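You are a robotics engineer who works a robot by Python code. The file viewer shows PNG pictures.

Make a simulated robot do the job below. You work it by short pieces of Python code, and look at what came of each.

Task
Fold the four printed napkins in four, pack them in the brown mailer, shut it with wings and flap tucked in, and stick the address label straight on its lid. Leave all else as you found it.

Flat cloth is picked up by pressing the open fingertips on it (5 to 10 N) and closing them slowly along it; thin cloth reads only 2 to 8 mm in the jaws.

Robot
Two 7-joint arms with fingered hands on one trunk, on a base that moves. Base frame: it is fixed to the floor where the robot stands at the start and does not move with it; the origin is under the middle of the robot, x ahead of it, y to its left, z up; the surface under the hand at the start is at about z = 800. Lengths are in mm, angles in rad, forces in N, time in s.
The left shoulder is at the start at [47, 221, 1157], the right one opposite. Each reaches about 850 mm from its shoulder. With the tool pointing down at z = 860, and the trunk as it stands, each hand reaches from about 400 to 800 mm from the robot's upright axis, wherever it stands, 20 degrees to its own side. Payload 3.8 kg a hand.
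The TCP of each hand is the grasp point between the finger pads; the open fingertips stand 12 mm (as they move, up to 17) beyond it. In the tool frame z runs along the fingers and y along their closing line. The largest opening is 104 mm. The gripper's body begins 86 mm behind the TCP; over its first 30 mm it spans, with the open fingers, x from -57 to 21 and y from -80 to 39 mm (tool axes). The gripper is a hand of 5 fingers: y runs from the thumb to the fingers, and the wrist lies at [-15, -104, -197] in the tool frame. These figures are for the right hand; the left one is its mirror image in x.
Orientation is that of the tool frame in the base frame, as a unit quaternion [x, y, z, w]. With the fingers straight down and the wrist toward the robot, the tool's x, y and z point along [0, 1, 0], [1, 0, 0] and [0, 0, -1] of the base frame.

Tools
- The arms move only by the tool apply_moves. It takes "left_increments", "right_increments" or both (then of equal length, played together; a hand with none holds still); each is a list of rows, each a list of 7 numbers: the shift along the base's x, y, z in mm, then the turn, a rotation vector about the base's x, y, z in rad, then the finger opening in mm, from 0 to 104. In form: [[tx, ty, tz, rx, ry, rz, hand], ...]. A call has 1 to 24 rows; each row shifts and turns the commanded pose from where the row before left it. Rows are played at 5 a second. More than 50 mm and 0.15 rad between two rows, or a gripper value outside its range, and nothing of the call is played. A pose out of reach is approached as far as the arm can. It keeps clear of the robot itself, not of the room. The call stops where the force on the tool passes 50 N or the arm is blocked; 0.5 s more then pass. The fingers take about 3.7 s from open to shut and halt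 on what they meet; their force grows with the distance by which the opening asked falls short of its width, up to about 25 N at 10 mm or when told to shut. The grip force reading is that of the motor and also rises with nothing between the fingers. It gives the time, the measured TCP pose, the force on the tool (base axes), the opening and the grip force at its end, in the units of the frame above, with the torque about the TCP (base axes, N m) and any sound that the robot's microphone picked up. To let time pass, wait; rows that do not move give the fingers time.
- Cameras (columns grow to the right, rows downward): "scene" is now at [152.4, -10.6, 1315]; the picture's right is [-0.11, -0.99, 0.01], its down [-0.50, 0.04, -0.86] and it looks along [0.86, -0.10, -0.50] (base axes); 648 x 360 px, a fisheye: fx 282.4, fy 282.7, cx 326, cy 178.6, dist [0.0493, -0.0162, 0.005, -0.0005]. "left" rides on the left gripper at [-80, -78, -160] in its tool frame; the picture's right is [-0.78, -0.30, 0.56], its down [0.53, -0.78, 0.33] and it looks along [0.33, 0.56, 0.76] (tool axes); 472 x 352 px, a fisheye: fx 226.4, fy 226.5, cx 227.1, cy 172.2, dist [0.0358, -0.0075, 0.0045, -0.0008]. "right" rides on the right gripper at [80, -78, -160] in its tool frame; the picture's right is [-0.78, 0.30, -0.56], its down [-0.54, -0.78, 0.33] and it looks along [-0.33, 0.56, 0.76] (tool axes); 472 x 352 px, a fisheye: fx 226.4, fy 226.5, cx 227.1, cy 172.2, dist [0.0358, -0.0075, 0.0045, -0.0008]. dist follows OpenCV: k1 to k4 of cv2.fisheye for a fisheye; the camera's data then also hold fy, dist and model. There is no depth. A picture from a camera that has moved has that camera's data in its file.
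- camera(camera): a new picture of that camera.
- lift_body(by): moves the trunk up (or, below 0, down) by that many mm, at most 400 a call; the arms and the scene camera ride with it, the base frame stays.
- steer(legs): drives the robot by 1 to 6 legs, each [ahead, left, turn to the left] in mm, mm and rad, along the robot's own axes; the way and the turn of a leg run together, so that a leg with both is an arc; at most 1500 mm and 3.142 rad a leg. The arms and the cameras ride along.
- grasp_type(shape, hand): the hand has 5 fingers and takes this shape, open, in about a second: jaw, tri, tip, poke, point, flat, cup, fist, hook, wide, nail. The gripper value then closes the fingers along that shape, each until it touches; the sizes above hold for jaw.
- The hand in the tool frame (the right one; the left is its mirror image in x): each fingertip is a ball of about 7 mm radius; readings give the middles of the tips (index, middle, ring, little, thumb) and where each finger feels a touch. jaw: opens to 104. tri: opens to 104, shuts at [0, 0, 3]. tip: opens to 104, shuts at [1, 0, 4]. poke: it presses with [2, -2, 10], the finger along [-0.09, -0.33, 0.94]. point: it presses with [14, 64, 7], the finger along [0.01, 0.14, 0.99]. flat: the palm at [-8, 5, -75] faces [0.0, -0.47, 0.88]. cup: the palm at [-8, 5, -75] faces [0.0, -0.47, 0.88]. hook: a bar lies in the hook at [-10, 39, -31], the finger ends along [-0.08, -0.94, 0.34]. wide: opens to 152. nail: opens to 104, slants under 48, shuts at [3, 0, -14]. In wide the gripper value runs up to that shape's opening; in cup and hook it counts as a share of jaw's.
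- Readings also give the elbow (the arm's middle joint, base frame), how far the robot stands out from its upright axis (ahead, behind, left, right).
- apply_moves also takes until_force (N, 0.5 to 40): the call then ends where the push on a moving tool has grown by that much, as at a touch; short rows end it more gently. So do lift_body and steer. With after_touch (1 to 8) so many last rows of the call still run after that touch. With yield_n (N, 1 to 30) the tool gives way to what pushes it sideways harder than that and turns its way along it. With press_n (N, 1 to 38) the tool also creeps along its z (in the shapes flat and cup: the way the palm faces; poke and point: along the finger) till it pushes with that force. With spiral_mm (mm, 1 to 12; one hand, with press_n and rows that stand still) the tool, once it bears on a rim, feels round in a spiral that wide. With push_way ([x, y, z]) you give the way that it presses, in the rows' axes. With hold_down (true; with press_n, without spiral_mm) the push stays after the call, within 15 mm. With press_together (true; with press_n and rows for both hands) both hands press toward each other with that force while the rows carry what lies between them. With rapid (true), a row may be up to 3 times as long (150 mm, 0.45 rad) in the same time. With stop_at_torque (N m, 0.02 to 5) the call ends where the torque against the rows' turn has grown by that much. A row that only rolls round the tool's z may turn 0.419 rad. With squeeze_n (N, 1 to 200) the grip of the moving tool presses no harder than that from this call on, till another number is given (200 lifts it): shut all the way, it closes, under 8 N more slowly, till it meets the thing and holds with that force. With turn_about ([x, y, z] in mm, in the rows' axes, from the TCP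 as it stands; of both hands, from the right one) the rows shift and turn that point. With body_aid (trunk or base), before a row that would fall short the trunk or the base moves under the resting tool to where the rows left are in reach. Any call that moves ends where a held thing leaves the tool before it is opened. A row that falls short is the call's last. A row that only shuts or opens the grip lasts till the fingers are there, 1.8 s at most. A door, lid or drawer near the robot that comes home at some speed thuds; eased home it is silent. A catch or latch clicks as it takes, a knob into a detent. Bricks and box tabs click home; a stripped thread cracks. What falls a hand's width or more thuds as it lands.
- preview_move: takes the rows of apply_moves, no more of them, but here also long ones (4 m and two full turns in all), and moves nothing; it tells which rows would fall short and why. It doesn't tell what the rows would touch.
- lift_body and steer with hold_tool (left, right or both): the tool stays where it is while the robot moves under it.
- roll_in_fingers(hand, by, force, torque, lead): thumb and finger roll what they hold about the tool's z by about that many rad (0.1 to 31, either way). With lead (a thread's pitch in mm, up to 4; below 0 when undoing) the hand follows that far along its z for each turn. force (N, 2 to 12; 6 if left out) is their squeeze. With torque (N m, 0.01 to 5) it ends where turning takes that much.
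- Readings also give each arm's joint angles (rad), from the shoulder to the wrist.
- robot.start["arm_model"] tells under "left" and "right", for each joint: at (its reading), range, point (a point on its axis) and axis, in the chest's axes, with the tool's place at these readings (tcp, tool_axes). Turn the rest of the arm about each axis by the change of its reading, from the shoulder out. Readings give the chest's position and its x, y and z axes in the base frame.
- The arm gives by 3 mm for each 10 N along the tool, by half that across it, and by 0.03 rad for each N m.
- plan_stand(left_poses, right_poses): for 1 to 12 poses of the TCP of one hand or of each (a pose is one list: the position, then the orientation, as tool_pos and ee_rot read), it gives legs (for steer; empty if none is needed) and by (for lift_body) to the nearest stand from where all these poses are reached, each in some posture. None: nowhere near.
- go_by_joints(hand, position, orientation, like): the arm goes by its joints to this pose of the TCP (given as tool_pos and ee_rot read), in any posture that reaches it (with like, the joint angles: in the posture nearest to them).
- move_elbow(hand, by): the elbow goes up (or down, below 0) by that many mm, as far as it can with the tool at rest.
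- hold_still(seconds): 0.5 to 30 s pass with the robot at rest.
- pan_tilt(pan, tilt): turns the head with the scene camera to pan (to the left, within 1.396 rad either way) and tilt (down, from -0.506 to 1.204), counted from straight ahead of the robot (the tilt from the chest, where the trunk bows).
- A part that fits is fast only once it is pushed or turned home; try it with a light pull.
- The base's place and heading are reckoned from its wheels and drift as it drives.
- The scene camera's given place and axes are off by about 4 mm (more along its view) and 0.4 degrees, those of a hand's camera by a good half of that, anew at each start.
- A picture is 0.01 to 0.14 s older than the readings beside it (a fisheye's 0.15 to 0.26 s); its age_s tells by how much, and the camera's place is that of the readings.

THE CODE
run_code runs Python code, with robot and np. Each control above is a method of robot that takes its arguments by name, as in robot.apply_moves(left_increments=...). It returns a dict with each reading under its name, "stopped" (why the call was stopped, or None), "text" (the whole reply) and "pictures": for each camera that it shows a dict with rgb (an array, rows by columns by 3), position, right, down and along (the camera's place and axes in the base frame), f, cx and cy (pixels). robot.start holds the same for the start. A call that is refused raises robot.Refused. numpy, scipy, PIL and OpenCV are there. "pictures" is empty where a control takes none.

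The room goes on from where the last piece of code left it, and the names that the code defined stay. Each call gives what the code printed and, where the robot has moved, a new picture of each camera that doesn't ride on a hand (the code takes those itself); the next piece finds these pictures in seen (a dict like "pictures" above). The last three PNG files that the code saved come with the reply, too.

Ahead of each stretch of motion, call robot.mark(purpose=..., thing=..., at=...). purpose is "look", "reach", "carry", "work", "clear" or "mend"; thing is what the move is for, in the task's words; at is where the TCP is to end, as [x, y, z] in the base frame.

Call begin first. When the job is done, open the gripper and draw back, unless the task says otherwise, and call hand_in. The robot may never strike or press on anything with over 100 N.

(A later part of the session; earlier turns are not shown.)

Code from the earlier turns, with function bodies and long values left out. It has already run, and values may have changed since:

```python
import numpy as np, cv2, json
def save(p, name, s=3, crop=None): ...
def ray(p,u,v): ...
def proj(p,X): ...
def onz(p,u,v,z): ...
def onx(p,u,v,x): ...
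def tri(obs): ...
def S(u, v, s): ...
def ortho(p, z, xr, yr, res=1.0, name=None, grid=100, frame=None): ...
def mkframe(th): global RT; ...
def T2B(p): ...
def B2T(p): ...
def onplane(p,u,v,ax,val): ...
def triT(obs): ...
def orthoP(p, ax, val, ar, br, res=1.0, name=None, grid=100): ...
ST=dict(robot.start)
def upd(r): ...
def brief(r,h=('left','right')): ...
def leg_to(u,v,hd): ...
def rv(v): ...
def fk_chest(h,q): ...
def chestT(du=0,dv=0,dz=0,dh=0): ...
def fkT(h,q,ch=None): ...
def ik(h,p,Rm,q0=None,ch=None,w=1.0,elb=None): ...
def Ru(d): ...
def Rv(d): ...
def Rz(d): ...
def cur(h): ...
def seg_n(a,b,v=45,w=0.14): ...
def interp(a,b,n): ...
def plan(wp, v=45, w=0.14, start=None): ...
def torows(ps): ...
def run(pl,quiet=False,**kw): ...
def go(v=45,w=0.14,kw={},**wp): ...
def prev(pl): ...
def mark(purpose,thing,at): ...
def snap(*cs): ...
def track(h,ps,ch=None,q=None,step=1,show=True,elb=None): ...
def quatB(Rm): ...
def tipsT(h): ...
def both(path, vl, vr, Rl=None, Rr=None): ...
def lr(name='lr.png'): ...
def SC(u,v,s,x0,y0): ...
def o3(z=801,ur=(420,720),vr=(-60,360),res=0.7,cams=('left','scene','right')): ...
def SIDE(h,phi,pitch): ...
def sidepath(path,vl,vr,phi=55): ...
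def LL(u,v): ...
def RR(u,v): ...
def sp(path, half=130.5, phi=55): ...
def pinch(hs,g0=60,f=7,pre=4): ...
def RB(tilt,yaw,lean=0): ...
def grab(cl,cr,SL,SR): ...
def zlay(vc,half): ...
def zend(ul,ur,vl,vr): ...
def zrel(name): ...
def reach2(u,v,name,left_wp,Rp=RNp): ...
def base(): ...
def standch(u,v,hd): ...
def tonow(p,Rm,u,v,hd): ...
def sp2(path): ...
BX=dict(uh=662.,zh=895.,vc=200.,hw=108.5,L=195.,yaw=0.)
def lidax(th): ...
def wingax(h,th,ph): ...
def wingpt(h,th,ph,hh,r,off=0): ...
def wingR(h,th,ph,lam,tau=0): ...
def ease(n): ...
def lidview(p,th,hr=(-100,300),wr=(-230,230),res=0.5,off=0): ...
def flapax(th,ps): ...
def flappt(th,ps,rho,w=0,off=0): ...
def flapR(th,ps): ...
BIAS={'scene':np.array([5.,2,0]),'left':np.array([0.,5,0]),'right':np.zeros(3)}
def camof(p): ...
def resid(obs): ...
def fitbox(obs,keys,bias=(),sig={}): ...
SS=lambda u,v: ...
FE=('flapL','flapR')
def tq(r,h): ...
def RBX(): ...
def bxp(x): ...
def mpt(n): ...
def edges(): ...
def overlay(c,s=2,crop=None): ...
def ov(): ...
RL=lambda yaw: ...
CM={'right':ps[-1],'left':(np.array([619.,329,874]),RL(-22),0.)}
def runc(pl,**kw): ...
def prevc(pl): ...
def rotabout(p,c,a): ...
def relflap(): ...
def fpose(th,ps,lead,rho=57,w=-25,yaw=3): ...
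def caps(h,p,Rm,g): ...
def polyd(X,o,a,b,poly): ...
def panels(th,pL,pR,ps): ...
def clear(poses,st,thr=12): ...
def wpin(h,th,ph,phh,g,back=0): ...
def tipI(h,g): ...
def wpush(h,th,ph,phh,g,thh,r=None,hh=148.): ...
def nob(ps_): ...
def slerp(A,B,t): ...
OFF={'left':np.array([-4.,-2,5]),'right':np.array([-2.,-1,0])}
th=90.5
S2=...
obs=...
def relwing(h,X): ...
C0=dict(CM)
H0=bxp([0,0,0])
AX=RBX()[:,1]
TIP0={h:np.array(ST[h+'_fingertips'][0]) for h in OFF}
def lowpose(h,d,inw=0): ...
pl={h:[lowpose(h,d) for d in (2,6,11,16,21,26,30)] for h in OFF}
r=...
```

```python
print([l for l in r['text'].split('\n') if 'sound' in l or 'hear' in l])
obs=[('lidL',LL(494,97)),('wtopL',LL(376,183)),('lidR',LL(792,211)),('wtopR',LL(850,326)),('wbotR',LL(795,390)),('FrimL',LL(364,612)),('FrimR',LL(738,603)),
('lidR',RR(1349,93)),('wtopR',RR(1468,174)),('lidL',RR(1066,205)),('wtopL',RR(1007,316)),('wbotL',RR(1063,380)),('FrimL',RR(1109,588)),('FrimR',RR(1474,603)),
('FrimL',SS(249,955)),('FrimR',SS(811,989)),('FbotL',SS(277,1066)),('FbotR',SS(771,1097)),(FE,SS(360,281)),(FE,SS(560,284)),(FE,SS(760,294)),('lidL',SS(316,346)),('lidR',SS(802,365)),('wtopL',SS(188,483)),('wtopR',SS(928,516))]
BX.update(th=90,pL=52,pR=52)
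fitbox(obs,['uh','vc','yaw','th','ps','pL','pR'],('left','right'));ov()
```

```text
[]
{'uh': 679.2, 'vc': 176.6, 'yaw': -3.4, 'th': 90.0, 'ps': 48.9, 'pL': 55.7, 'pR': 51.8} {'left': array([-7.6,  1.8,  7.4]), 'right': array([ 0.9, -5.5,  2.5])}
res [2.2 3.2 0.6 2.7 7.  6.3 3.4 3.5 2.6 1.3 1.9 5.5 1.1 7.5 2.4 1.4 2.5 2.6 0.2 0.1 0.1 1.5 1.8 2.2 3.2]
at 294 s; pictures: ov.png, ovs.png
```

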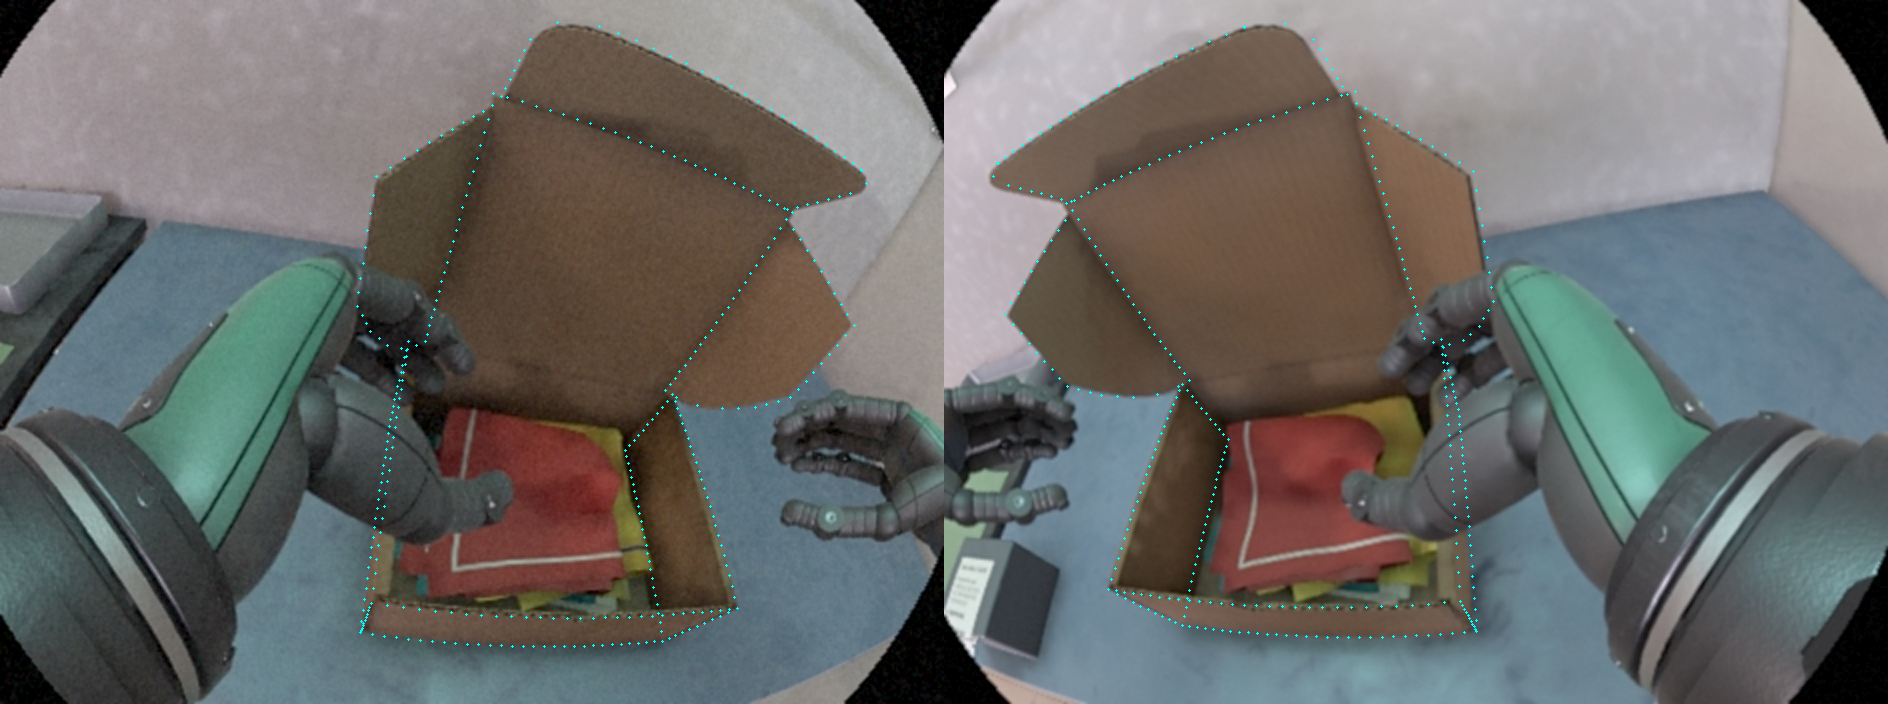

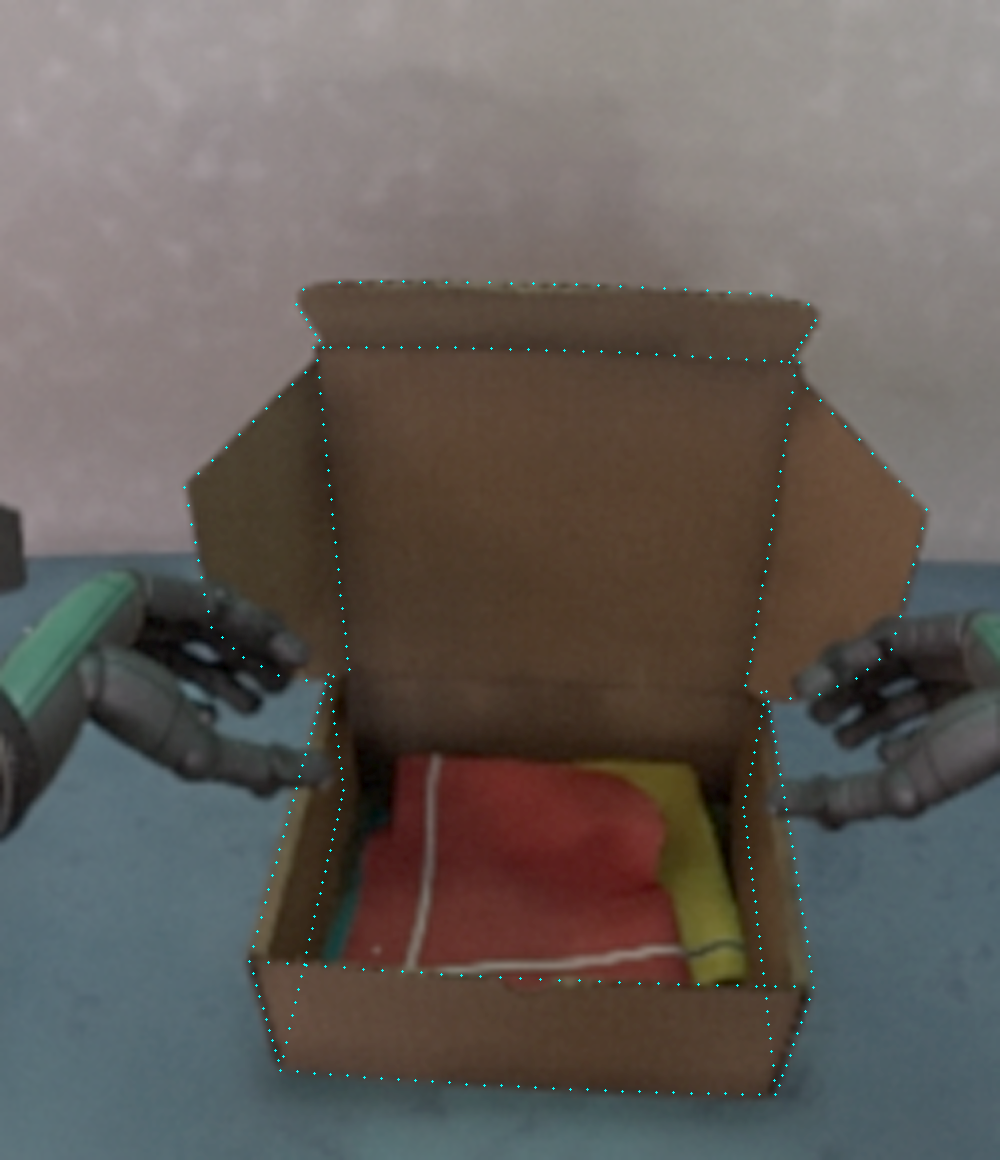

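```python
OFF={'left':np.array([-5.,0,5]),'right':np.array([1.,-3,1])}
def CR(h,th,al,be):
    s=1 if h=='left' else -1;e1,n=lidax(th);b=-n;w=np.array([0,-s,0.]);a,B=np.radians([al,be])
    y=np.cos(a)*b+np.sin(a)*w;o=np.sin(a)*b-np.cos(a)*w;z=-(np.cos(B)*e1+np.sin(B)*o)
    return RBX()@np.stack([np.cross(y,z),y,z],1)
def tipT(g): return np.array([0,-7.6-g/2,2.3])
def cpose(h,th,ph,g=62,al=42,be=35,hh=150,r=48,off=8.,back=0):
    Rm=CR(h,th,al,be);return (wingpt(h,th,ph,hh,r,off)-Rm@tipT(g)-Rm[:,2]*back+OFF[h],Rm,float(g))
def inlid(h,th,X):
    s=1 if h=='left' else -1;e1,n=lidax(th);x=RBX().T@(X-bxp([0,0,0]));return np.array([x@e1,-x@n,BX['hw']-s*x[1]])
for al,be,g in ((42,35,62),(35,45,56),(30,50,52)):
    print('==',al,be,g)
    q={h:np.array(ST[h+'_joint angles']) for h in OFF}
    for t,ph,off,back in [(90,52,22,50),(90,52,12,0),(90,75,8,0),(90,98,8,0),(70,98,8,0),(50,98,8,0),(28,98,8,0)]:
        ps_={h:cpose(h,t,ph,g,al,be,off=off,back=back) for h in OFF};s=''
        for h in q:
            q[h],e,er,pts=ik(h,ps_[h][0],ps_[h][1],q[h]);s+=' %s %s e%.0f'%(h[0],np.round(q[h][3:],1).tolist(),e)
        h='right';print((t,ph),'idx',inlid(h,t,ps_[h][0]-OFF[h]+ps_[h][1]@tipI(h,g)),s,'\n      ',clear({h:nob(ps_)[h]},(t,ph,ph,49),12))
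```

```text
== 42 35 62
(90, 52) idx [192.5  47.7 -13.1]  l [0.2, -0.1, 1.5, 2.6] e9 r [0.4, -0.1, 1.4, 2.6] e0 
       
(90, 52) idx [151.5  22.3  16.1]  l [0.6, -0.1, 1.3, 2.6] e0 r [0.9, -0.1, 1.1, 2.6] e0 
       r-wingR:thu 3
(90, 75) idx [151.5   8.5  35. ]  l [0.8, -0.1, 1.2, 2.6] e0 r [1.0, -0.2, 1.1, 2.6] e0 
       r-lid:ind 0,mid 10 | r-wingR:thu -1
(90, 98) idx [151.5   4.1  53.9]  l [0.9, -0.1, 1.1, 2.6] e0 r [1.1, -0.2, 1.0, 2.7] e0 
       r-lid:ind -4,mid 5 | r-wingR:thu -0
(70, 98) idx [151.5   4.1  53.9]  l [1.6, -0.3, 0.6, 2.5] e0 r [1.7, -0.4, 0.5, 2.5] e0 
       r-lid:ind -4,mid 5 | r-wingR:thu -0
(50, 98) idx [151.5   4.1  53.9]  l [2.0, -0.5, 0.2, 2.2] e0 r [2.1, -0.6, 0.1, 2.4] e0 
       r-lid:ind -4,mid 5 | r-wingR:thu -0
(28, 98) idx [151.5   4.1  53.9]  l [2.2, -1.4, -0.3, 2.6] e0 r [2.2, -1.1, -0.4, 2.3] e0 
       r-lid:ind -4,mid 5 | r-wingR:thu -0
== 35 45 56
(90, 52) idx [187.8  50.4 -31.3]  l [0.2, -0.0, 1.5, 2.7] e9 r [0.5, -0.1, 1.4, 2.7] e0 
       
(90, 52) idx [152.5  23.9   5.5]  l [0.7, -0.0, 1.3, 2.7] e0 r [0.9, -0.1, 1.1, 2.7] e0 
       r-wingR:thu 3
(90, 75) idx [152.5  10.1  24.4]  l [0.8, -0.1, 1.1, 2.7] e0 r [1.1, -0.1, 1.0, 2.7] e0 
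       r-lid:ind 2,mid 9 | r-wingR:thu -1
(90, 98) idx [152.5   5.7  43.3]  l [0.9, -0.1, 1.1, 2.7] e0 r [1.1, -0.1, 1.0, 2.8] e0 
       r-lid:ind -2,mid 4 | r-wingR:thu -1
(70, 98) idx [152.5   5.7  43.3]  l [1.5, -0.2, 0.6, 2.5] e0 r [1.7, -0.3, 0.5, 2.5] e0 
       r-lid:ind -2,mid 4 | r-wingR:thu -1
(50, 98) idx [152.5   5.7  43.3]  l [1.9, -0.3, 0.3, 2.1] e0 r [2.0, -0.4, 0.2, 2.2] e0 
       r-lid:ind -2,mid 4 | r-wingR:thu -1
(28, 98) idx [152.5   5.7  43.3]  l [2.0, -0.1, 0.2, 1.2] e0 r [2.1, -0.3, 0.1, 1.4] e0 
       r-lid:ind -2,mid 4 | r-wingR:thu -1
== 30 50 52
(90, 52) idx [185.1  49.6 -42.6]  l [0.2, 0.0, 1.5, 2.7] e5 r [0.7, -0.0, 1.3, 2.8] e0 
       
(90, 52) idx [152.9  24.3  -1.6]  l [0.8, -0.0, 1.2, 2.7] e0 r [1.0, -0.1, 1.0, 2.8] e0 
       r-wingR:thu 3
(90, 75) idx [152.9  10.4  17.3]  l [0.9, -0.0, 1.1, 2.7] e0 r [1.1, -0.1, 0.9, 2.8] e0 
       r-lid:ind 2,mid 8 | r-wingR:thu -1,mid 10
(90, 98) idx [152.9   6.1  36.2]  l [1.0, -0.0, 1.0, 2.8] e0 r [1.2, -0.1, 0.9, 2.8] e0 
       r-lid:ind -2,mid 3,rin 11 | r-wingR:thu -1
(70, 98) idx [152.9   6.1  36.2]  l [1.6, -0.1, 0.6, 2.5] e0 r [1.7, -0.2, 0.5, 2.5] e0 
       r-lid:ind -2,mid 3,rin 11 | r-wingR:thu -1
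(50, 98) idx [152.9   6.1  36.2]  l [1.9, -0.2, 0.3, 2.0] e0 r [2.0, -0.2, 0.2, 2.1] e0 
       r-lid:ind -2,mid 3,rin 11 | r-wingR:thu -1
(28, 98) idx [152.9   6.1  36.2]  l [2.0, 0.2, 0.3, 1.0] e0 r [2.1, 0.2, 0.2, 1.0] e0 
       r-lid:ind -2,mid 3,rin 11 | r-wingR:thu -1
at 294 s; pictures: none, as the robot has not moved
```

```python
def DR(h,yv,zw,pit=0):
    s=1 if h=='left' else -1;y=np.array([yv[0],-s*yv[1],yv[2]],float);y/=np.linalg.norm(y)
    z=np.array([zw[0],-s*zw[1],zw[2]],float);z-=y*(z@y);z/=np.linalg.norm(z)
    return RBX()@Rv(-pit)@np.stack([np.cross(y,z),y,z],1)
YV=(52,45,14);ZW=(-0.08,0.46,-0.89);FR=0.25
def dpose(h,th,ph,g=None,hh=155,r=45,off=8.,back=0,gap=8.5):
    Rm=DR(h,YV,ZW,(90-th)*FR)
    if g is None:
        b=RBX()@(-lidax(th)[1]);X=wingpt(h,th,ph,hh,r,off);b0=(X-bxp([0,0,0]))@b
        g=(gap-b0-(Rm@(tipI(h,0)-tipT(0)))@b)/(Rm[:,1]@b)
    return (wingpt(h,th,ph,hh,r,off)-Rm@tipT(g)-Rm[:,2]*back+OFF[h],Rm,float(g))
g0=dpose('right',90,98)[2];print(g0)
q={'left':np.array([1.8,1.0,-1.6,1.4,1.9,-0.9,0.]),'right':np.array([1.8,1.0,-1.6,1.4,1.9,-0.9,0.])}
for t,ph,off,back,g in [(90,52,24,45,g0),(90,52,14,0,g0),(90,75,8,0,g0),(90,98,8,0,None),(75,98,8,0,None),(60,98,8,0,None),(45,98,8,0,None),(28,98,8,0,None)]:
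    ps_={h:dpose(h,t,ph,g,off=off,back=back) for h in OFF};s=''
    for h in q:
        q[h],e,er,pts=ik(h,ps_[h][0],ps_[h][1],q[h]);s+=' %s %s e%.0f'%(h[0],np.round(q[h][3:],1).tolist(),e)
    h='right';g=ps_[h][2];print((t,ph),ps_[h][0],'g %.0f'%g,'idx',inlid(h,t,ps_[h][0]-OFF[h]+ps_[h][1]@tipI(h,g)),s,'\n      ',clear({h:nob(ps_)[h]},(t,ph,ph,49),16))
```

```text
64.2461633116257
(90, 52) [ 685.6   20.5 1098.6] g 64 idx [211.4  39.  -11. ]  l [0.9, 2.2, -1.2, -0.4] e0 r [1.1, 2.2, -1.1, -0.3] e0 
       
(90, 52) [ 675.5   48.  1058.2] g 64 idx [171.   27.3  15.9]  l [1.1, 2.2, -1.1, -0.4] e0 r [1.2, 2.1, -1.0, -0.3] e0 
       r-wingR:thu 5
(90, 75) [ 662.2   68.2 1058.2] g 64 idx [171.   12.8  35.2]  l [1.2, 2.1, -1.0, -0.3] e0 r [1.3, 2.1, -0.9, -0.2] e0 
       r-lid:ind 4,mid 16 | r-flap:ind 13 | r-wingR:thu -1
(90, 98) [ 659.    86.1 1058.2] g 64 idx [171.    8.5  52.9]  l [1.2, 2.1, -1.0, -0.3] e0 r [1.4, 2.1, -0.9, -0.2] e0 
       r-lid:ind 0,mid 11 | r-flap:ind 10 | r-wingR:thu -0
(75, 98) [ 618.7   87.7 1042.6] g 62 idx [160.    8.5  51.2]  l [1.5, 2.1, -0.8, -0.2] e0 r [1.6, 2.0, -0.8, -0.1] e0 
       r-lid:ind 0,mid 10 | r-wingR:thu -0
(60, 98) [ 585.2   89.7 1018. ] g 62 idx [149.3   8.5  51.3]  l [1.7, 2.0, -0.7, -0.1] e0 r [1.8, 1.9, -0.6, -0.0] e0 
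       r-lid:ind 0,mid 8 | r-wingR:thu -0
(45, 98) [560.5  92.2 986.1] g 65 idx [138.1   8.5  53.2]  l [1.9, 1.9, -0.6, -0.1] e0 r [2.0, 1.8, -0.5, 0.0] e0 
       r-lid:thu 15,ind 0,mid 6,rin 14 | r-wingR:thu -0
(28, 98) [545.6  95.6 944.7] g 72 idx [123.5   8.5  58.1]  l [2.0, 1.8, -0.4, -0.2] e0 r [2.1, 1.5, -0.3, 0.1] e0 
       r-lid:thu 11,ind 0,mid 3,rin 10 | r-flap:thu 15 | r-wingR:thu -0
at 294 s; pictures: none, as the robot has not moved
```

```python
FR=0.12;PH0={'left':55.7,'right':51.8}
PRE={h:dpose(h,90,PH0[h],g0,off=24,back=45) for h in OFF}
wp={}
for h in OFF:
    s=1 if h=='left' else -1;p,Rm,g=CM[h];Rp=PRE[h][1]
    wp[h]=[(p+[10,s*40,35],slerp(Rm,Rp,.25),52),(PRE[h][0]+[-75,s*28,-8],slerp(Rm,Rp,.7),60),PRE[h]]
pl=plan(wp,v=40,start=CM);print(len(pl['left']))
for i in range(len(pl['left'])):
    s=clear(nob({h:pl[h][i] for h in pl}),(90,55.7,51.8,49),22)
    if not s.startswith('hands'): print(i,s)
r=prev(pl)
for h in pl: track(h,pl[h],step=2)
```

```text
10
2 l-wingL:ind 19,mid 21 | r-wingR:ind 17,mid 19 | hands thumb/thumb 268
3 l-wingL:ind 5,mid 2,rin 7,lit 22 | r-wingR:ind 2,mid 1,rin 7 | hands index/index 279
4 l-wingL:ind 4,mid -6,rin 8 | r-wingR:ind -1,mid -1,rin 13 | hands index/index 288
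5 l-wingL:ind 11,mid 11 | r-wingR:ind 12,mid 17 | hands index/index 296
8 l-lid:ind 18 | l-flap:ind 21 | hands index/index 254
9 rows: every row is in reach
left fingertips at the last pose, as now bent (base frame): [[772.0, 22.0, 1108.0], [787.0, 27.0, 1101.0], [802.0, 34.0, 1099.0], [820.0, 39.0, 1104.0], [753.0, 79.0, 1095.0]]
right fingertips at the last pose, as now bent (base frame): [[674.0, -215.0, 1104.0], [679.0, -229.0, 1097.0], [684.0, -245.0, 1094.0], [691.0, -262.0, 1100.0], [618.0, -237.0, 1090.0]]
0 [532.6 286.9 991.4] q [1.77, 1.26, -1.88, 2.38, 0.28, -0.69, 2.38] e 0.0 0.00 elb [ 209.1  687.7 1152.5] wr [ 371.   408.5 1086.9]
2 [ 542.6  326.9 1026.4] q [2.03, 1.38, -1.99, 2.25, 1.02, -0.39, 1.5] e 0.0 0.00 elb [ 173.7  700.1 1168.6] wr [ 409.   472.8 1130.7]
4 [ 581.3  340.8 1060.5] q [1.98, 1.26, -1.82, 1.97, 1.87, -0.48, 0.53] e 0.0 0.00 elb [ 205.5  688.1 1178.5] wr [ 476.6  501.1 1176.2]
6 [ 619.9  354.7 1094.6] q [1.91, 1.08, -1.64, 1.62, 2.21, -0.77, 0.02] e 0.0 0.00 elb [ 251.3  663.1 1185. ] wr [ 545.9  521.3 1224.2]
8 [ 669.9  336.  1099.9] q [1.87, 0.79, -1.57, 1.2, 2.31, -1.0, -0.29] e 0.0 0.00 elb [ 315.2  605.4 1190.9] wr [ 623.1  501.2 1243.3]
9 [ 694.9  326.7 1102.6] q [1.86, 0.61, -1.54, 0.92, 2.34, -1.15, -0.45] e 0.0 0.00 elb [ 345.2  560.9 1195.3] wr [ 661.2  488.7 1253.2]
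0 [526.7  72.  985.8] q [1.82, 1.37, -1.96, 2.43, 0.24, -0.69, 2.4] e 0.0 0.00 elb [ 177.8 -304.4 1152.4] wr [ 356.5  -37.  1081.8]
2 [ 536.7   32.  1020.8] q [1.99, 1.5, -1.96, 2.3, 0.98, -0.43, 1.5] e 0.0 0.00 elb [ 140.7 -313.1 1156.3] wr [ 391.2 -101.6 1125.9]
4 [ 573.7   12.2 1055.7] q [2.01, 1.39, -1.85, 2.02, 1.78, -0.5, 0.6] e 0.0 0.00 elb [ 171.7 -305.7 1170.5] wr [ 454.5 -137.  1172.2]
6 [ 610.7   -7.6 1090.6] q [1.97, 1.22, -1.7, 1.7, 2.17, -0.75, 0.07] e 0.0 0.00 elb [ 216.6 -287.8 1183.2] wr [ 519.8 -165.2 1220.8]
8 [ 660.7   11.1 1095.9] q [1.91, 0.94, -1.63, 1.33, 2.29, -0.94, -0.22] e 0.0 0.00 elb [ 283.7 -242.6 1192.6] wr [ 595.4 -147.5 1239.5]
9 [ 685.7   20.4 1098.6] q [1.9, 0.78, -1.6, 1.09, 2.32, -1.06, -0.37] e 0.0 0.00 elb [ 316.1 -208.6 1196.5] wr [ 633.  -136.4 1249.2]
at 294 s; pictures: scene
```

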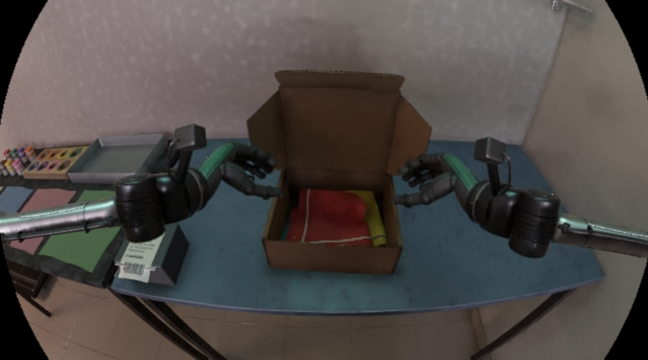

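```python
wp={}
for h in OFF:
    s=1 if h=='left' else -1;p,Rm,g=CM[h];Rp=PRE[h][1]
    wp[h]=[(p+[-2,s*48,45],slerp(Rm,Rp,.28),52,3),(PRE[h][0]+[-115,s*40,3],slerp(Rm,Rp,.62),58,3),(PRE[h][0]+[-40,s*24,10],slerp(Rm,Rp,.92),62,3),(*PRE[h],2)]
pl=plan(wp,v=40,start=CM);print(len(pl['left']));bad=False
for i in range(len(pl['left'])):
    s=clear(nob({h:pl[h][i] for h in pl}),(90,55.7,51.8,49),14)
    if not s.startswith('hands'): print(i,s);bad=True
r=prev(pl)
if not bad and 'every row is in reach' in r['text']:
    mark('mend','wings',dpose('left',90,55,g0)[0]);r=runc({h:pl[h][1:] for h in pl});snap();ov()
    for h in OFF: print(r[h+'_fingertips'],np.round(r[h+'_joint angles'],2))
```

```text
12
11 rows: every row is in reach
left fingertips at the last pose, as now bent (base frame): [[773.0, 22.0, 1108.0], [787.0, 27.0, 1101.0], [802.0, 33.0, 1098.0], [820.0, 39.0, 1104.0], [753.0, 78.0, 1094.0]]
right fingertips at the last pose, as now bent (base frame): [[673.0, -215.0, 1104.0], [679.0, -230.0, 1097.0], [684.0, -245.0, 1094.0], [691.0, -262.0, 1100.0], [618.0, -237.0, 1090.0]]
t=297.3 stopped=None
 left T[ 695.3  326.6 1103.7] F[-0.3  0.7 -0.5] w=63.2 gf=0.0 elbowT[ 344.7  558.4 1208. ]
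 right T[ 686.2   20.9 1099.3] F[-0.1 -0.4  0. ] w=62.1 gf=0.0 elbowT[ 314.8 -206.9 1210.9]
[[-6.4, 38.7, 4.2], [10.5, 39.5, 4.2], [28.4, 39.1, -0.1], [41.8, 42.3, -11.9], [0.2, -39.5, 3.0]] [ 1.9  0.6 -1.7  0.9  2.5 -1.1 -0.5]
[[5.5, 38.9, 4.2], [-11.6, 39.4, 4.0], [-27.8, 38.9, -0.1], [-41.9, 42.4, -11.8], [-0.1, -40.6, 2.7]] [ 2.   0.8 -1.7  1.1  2.4 -1.  -0.4]
at 297 s; pictures: scene, ov.png, ovs.png
```

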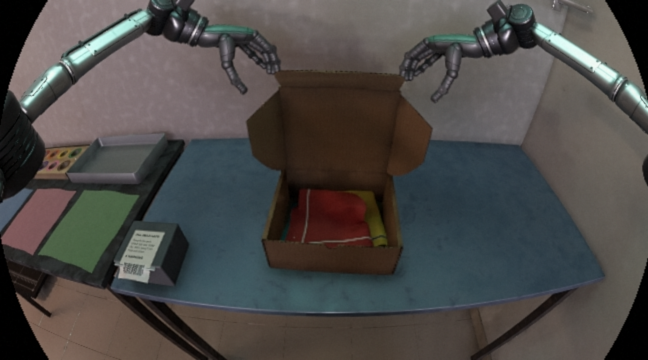

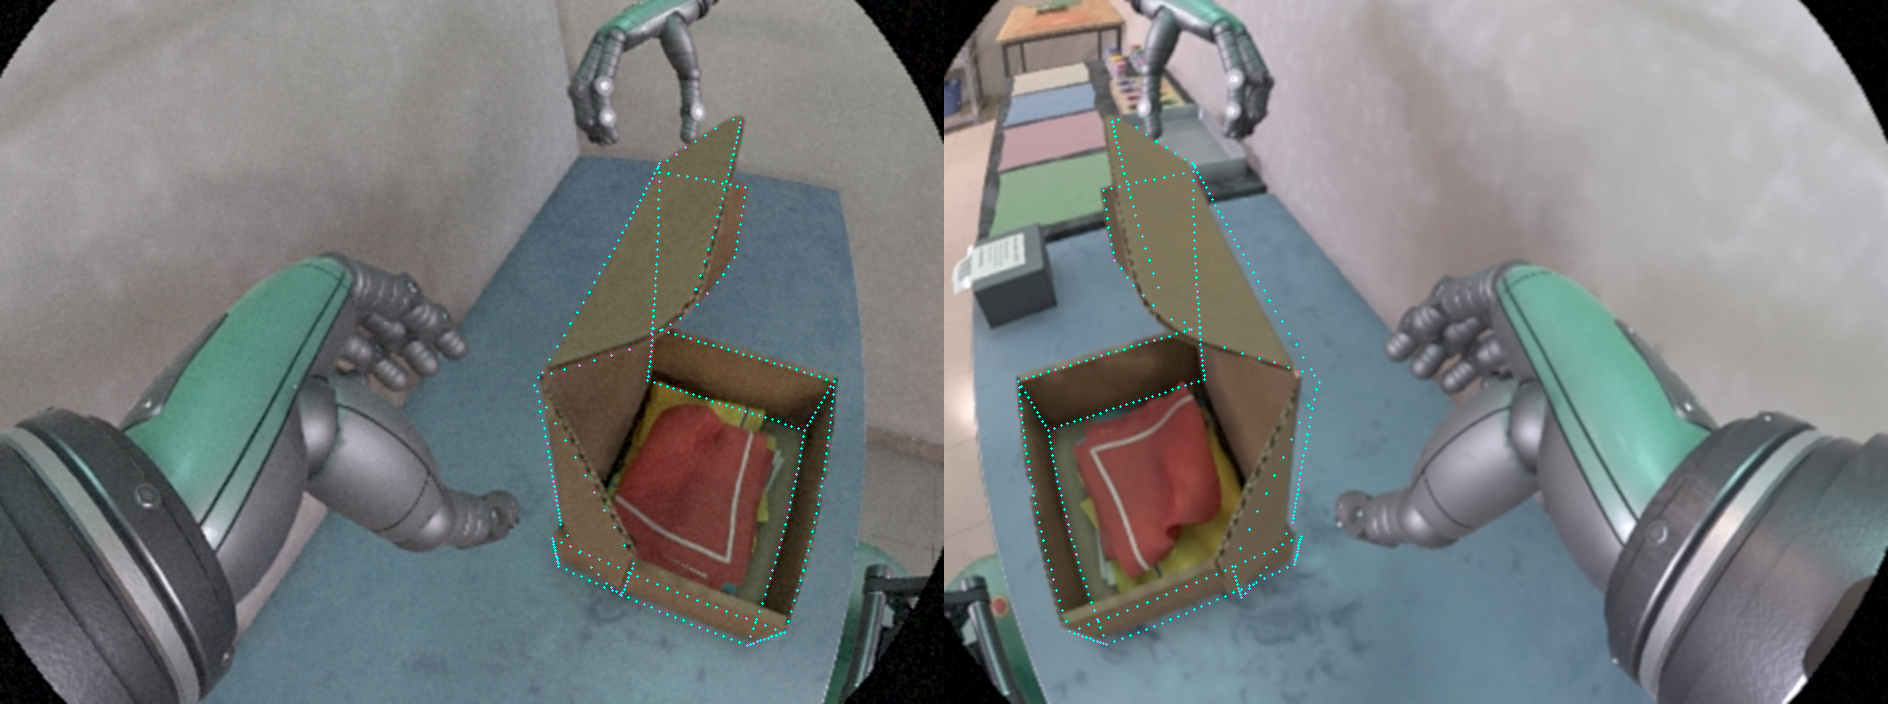

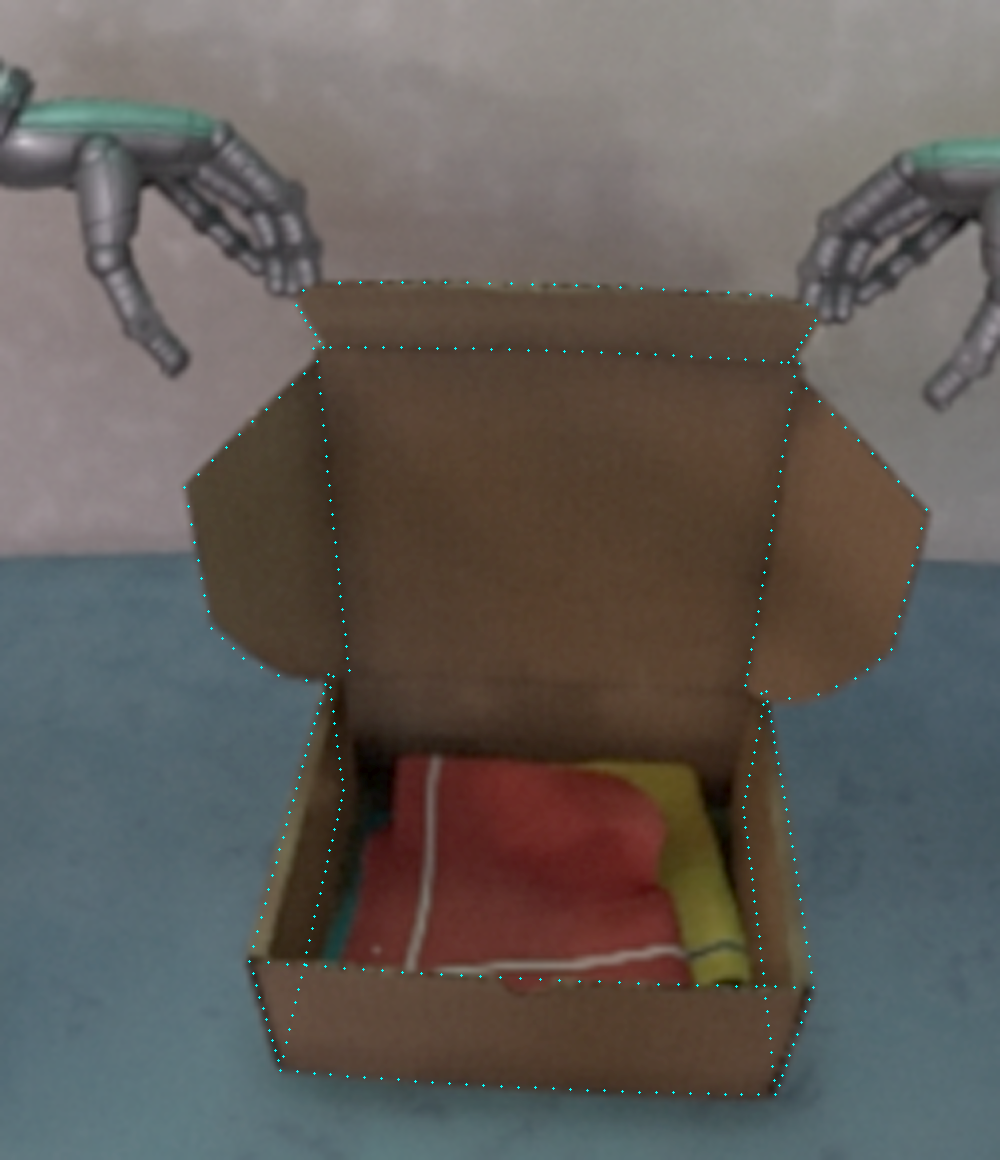

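```python
obs=[('lidL',LL(540,373)),('wtopL',LL(634,556)),('lidR',LL(660,165)),('wtopR',LL(746,188)),('FrimR',LL(837,378)),('FrimL',LL(789,624)),('lidL',LL(540,373)),('wtopL',LL(634,556)),
('lidR',RR(1301,373)),('wtopR',RR(1216,566)),('lidL',RR(1191,163)),('wtopL',RR(1102,190)),('FrimL',RR(1017,378)),('FrimR',RR(1059,621)),('lidR',RR(1301,373)),('wtopR',RR(1216,566))]
fitbox(obs,['pL','pR'],('left','right'),sig=dict(pL=1,pR=1))
OFF={h:BIAS[h].copy() for h in OFF}
seq=[(0,14,0,0),(8,8,0,0),(17,8,0,0),(26,8,0,0),(34,8,0,0),(41,8,0,0),(46,8,0,0)]
pl={h:[dpose(h,90,PH0[h],g0,off=19,back=22)]+[dpose(h,90,PH0[h]+a*(100-PH0[h])/46,g0+2,off=o) for a,o,_,_ in seq] for h in OFF}
r=prevc(pl);print([p[0] for p in pl['right']])
```

```text
{'pL': 54.3, 'pR': 51.7} {'left': array([-8.7, -3.6,  6.3]), 'right': array([-2.7,  1.2,  0.3])}
res [2.3 0.8 3.  2.3 3.1 2.  2.3 0.8 2.7 3.7 4.4 2.8 1.9 4.4 2.7 3.7]
8 rows: every row is in reach
left fingertips at the last pose, as now bent (base frame): [[720.0, -36.0, 1071.0], [735.0, -31.0, 1064.0], [751.0, -24.0, 1061.0], [767.0, -19.0, 1067.0], [694.0, 37.0, 1054.0]]
right fingertips at the last pose, as now bent (base frame): [[680.0, -135.0, 1064.0], [686.0, -149.0, 1058.0], [691.0, -166.0, 1055.0], [698.0, -182.0, 1061.0], [608.0, -161.0, 1048.0]]
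[array([ 677. ,   38.6, 1077.2]), array([ 672.8,   52.7, 1057.6]), array([ 665. ,   62.7, 1057.6]), array([ 661.1,   69.1, 1057.6]), array([ 658.2,   76.1, 1057.6]), array([ 656.7,   82.6, 1057.6]), array([ 656.1,   88.4, 1057.6]), array([ 656.2,   92.6, 1057.6])]
at 297 s; pictures: scene
```

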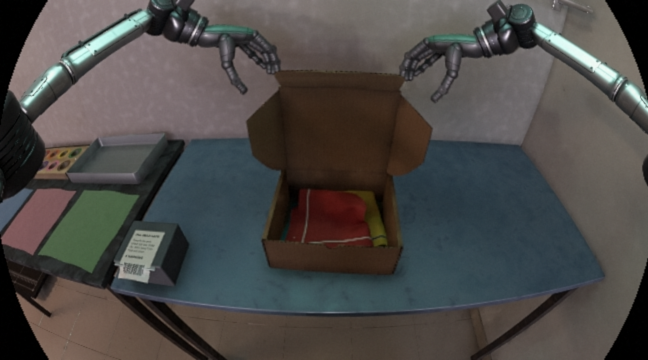

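```python
mark('work','wings',pl['left'][-1][0]);r=runc(pl,squeeze_n=15)
for h in OFF: print(r.get(h+'_touch'),r[h+'_fingertips'][0],r[h+'_fingertips'][4])
BX.update(pL=98,pR=98);snap();ov()
```

```text
t=299.3 stopped=None
 left T[ 661.4  261.1 1063.7] F[-0.   4.2 -1.2] w=66.3 gf=0.0 elbowT[ 336.2  574.5 1200.1]
 right T[ 656.7   91.7 1057.8] F[ 0.4 -3.9 -0.3] w=65.8 gf=0.1 elbowT[ 309.7 -213.4 1206. ]
[None, None, None, None, [-2.2, -37.5, 4.5]] [-6.1, 40.2, 4.1] [0.1, -41.9, 2.6]
[None, None, None, None, [2.2, -36.9, 4.9]] [5.5, 38.9, 4.2] [-1.5, -42.6, 3.0]
at 299 s; pictures: scene, ov.png, ovs.png
```

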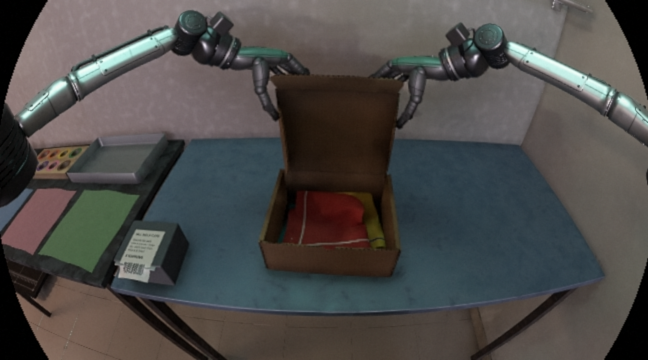

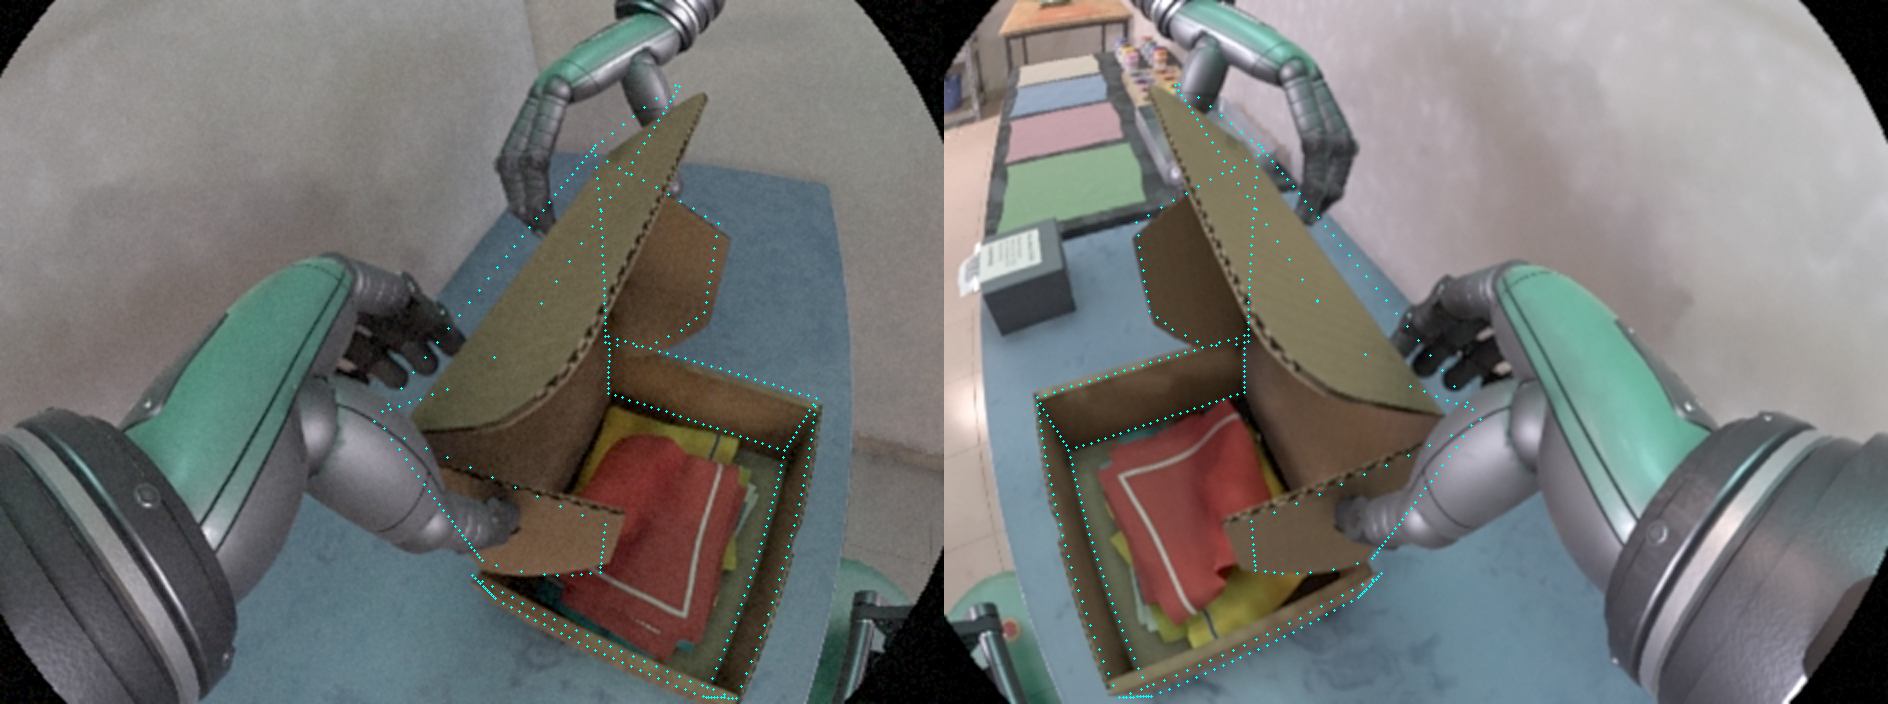

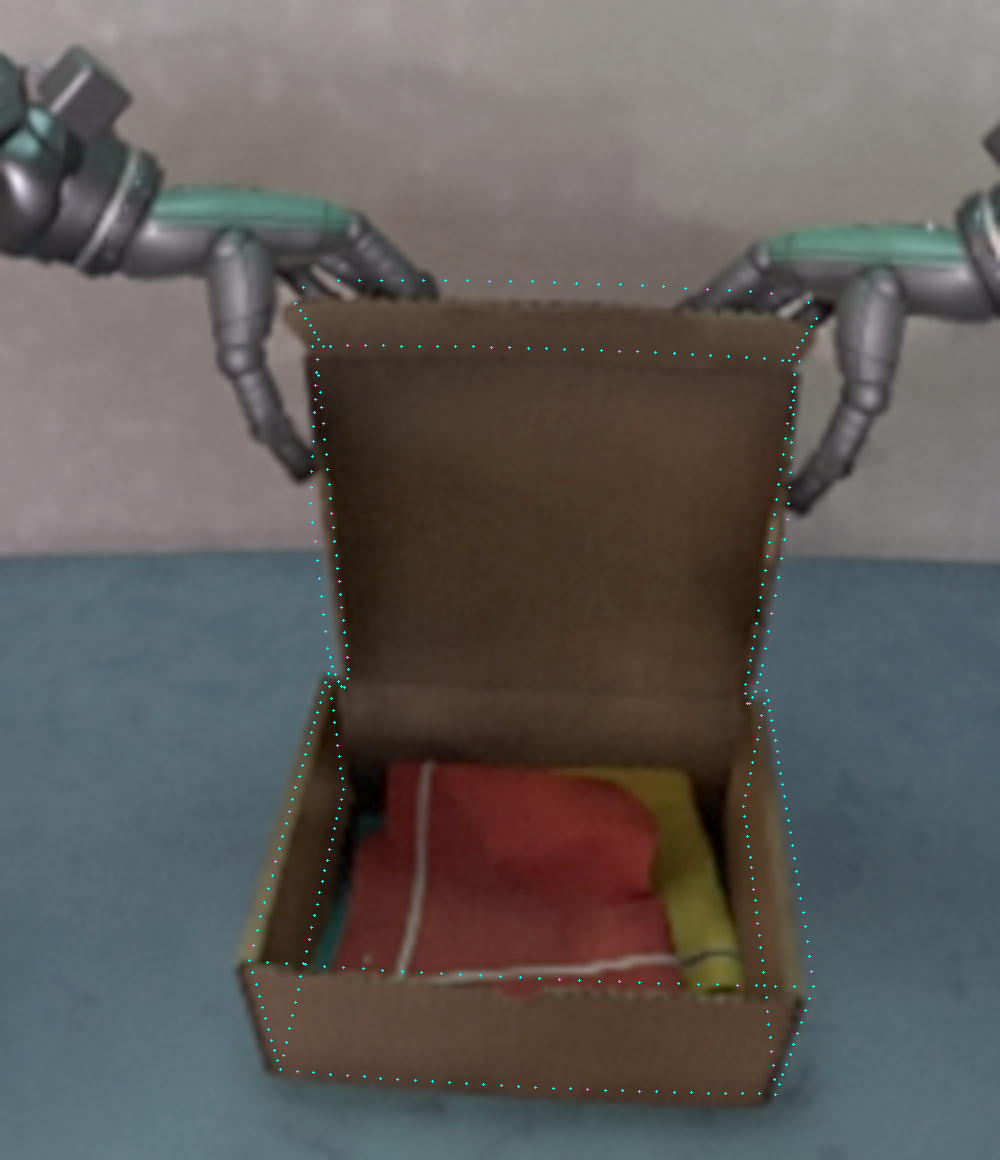

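```python
obs=[('wtopL',LL(626,514)),('wbotL',LL(611,570)),('wtopR',LL(730,238)),('wbotR',LL(708,326)),('FrimR',LL(824,405)),('FrimL',LL(738,703)),('lidL',LL(410,420)),
('wtopR',RR(1224,520)),('wbotR',RR(1236,568)),('wtopL',RR(1132,238)),('wbotL',RR(1153,324)),('FrimL',RR(1033,395)),('FrimR',RR(1108,692)),('lidR',RR(1450,414)),
('FrimL',SS(237,964)),('FrimR',SS(805,1000)),('FbotL',SS(267,1072)),('FbotR',SS(765,1106)),(FE,SS(360,299)),(FE,SS(560,303)),(FE,SS(740,313)),('lidL',SS(305,354)),('lidR',SS(800,371))]
fitbox(obs,['uh','vc','yaw','th','ps','pL','pR'],('left','right'))
for h in OFF: print(h,'thumb',relwing(h,tipsT(h)[4]-BIAS[h]),'index',inlid(h,BX['th'],tipsT(h)[0]-BIAS[h]))
ov()
```

```text
{'uh': 674.4, 'vc': 178.6, 'yaw': -4.4, 'th': 88.5, 'ps': 50.8, 'pL': 104.1, 'pR': 100.7} {'left': array([-9.1, -6.7,  2.5]), 'right': array([-1.3,  1.4, -2.6])}
res [1.  4.  1.1 3.7 1.9 1.1 6.7 1.2 1.8 1.9 3.9 2.4 0.6 5.7 0.4 0.6 1.1 0.7 0.1 0.  0.2 0.7 0.2]
left thumb [159.6  36.5  11.8] index [175.1  19.6  53.9]
right thumb [157.6  34.2  12. ] index [173.7  19.3  52.8]
at 299 s; pictures: ov.png, ovs.png
```

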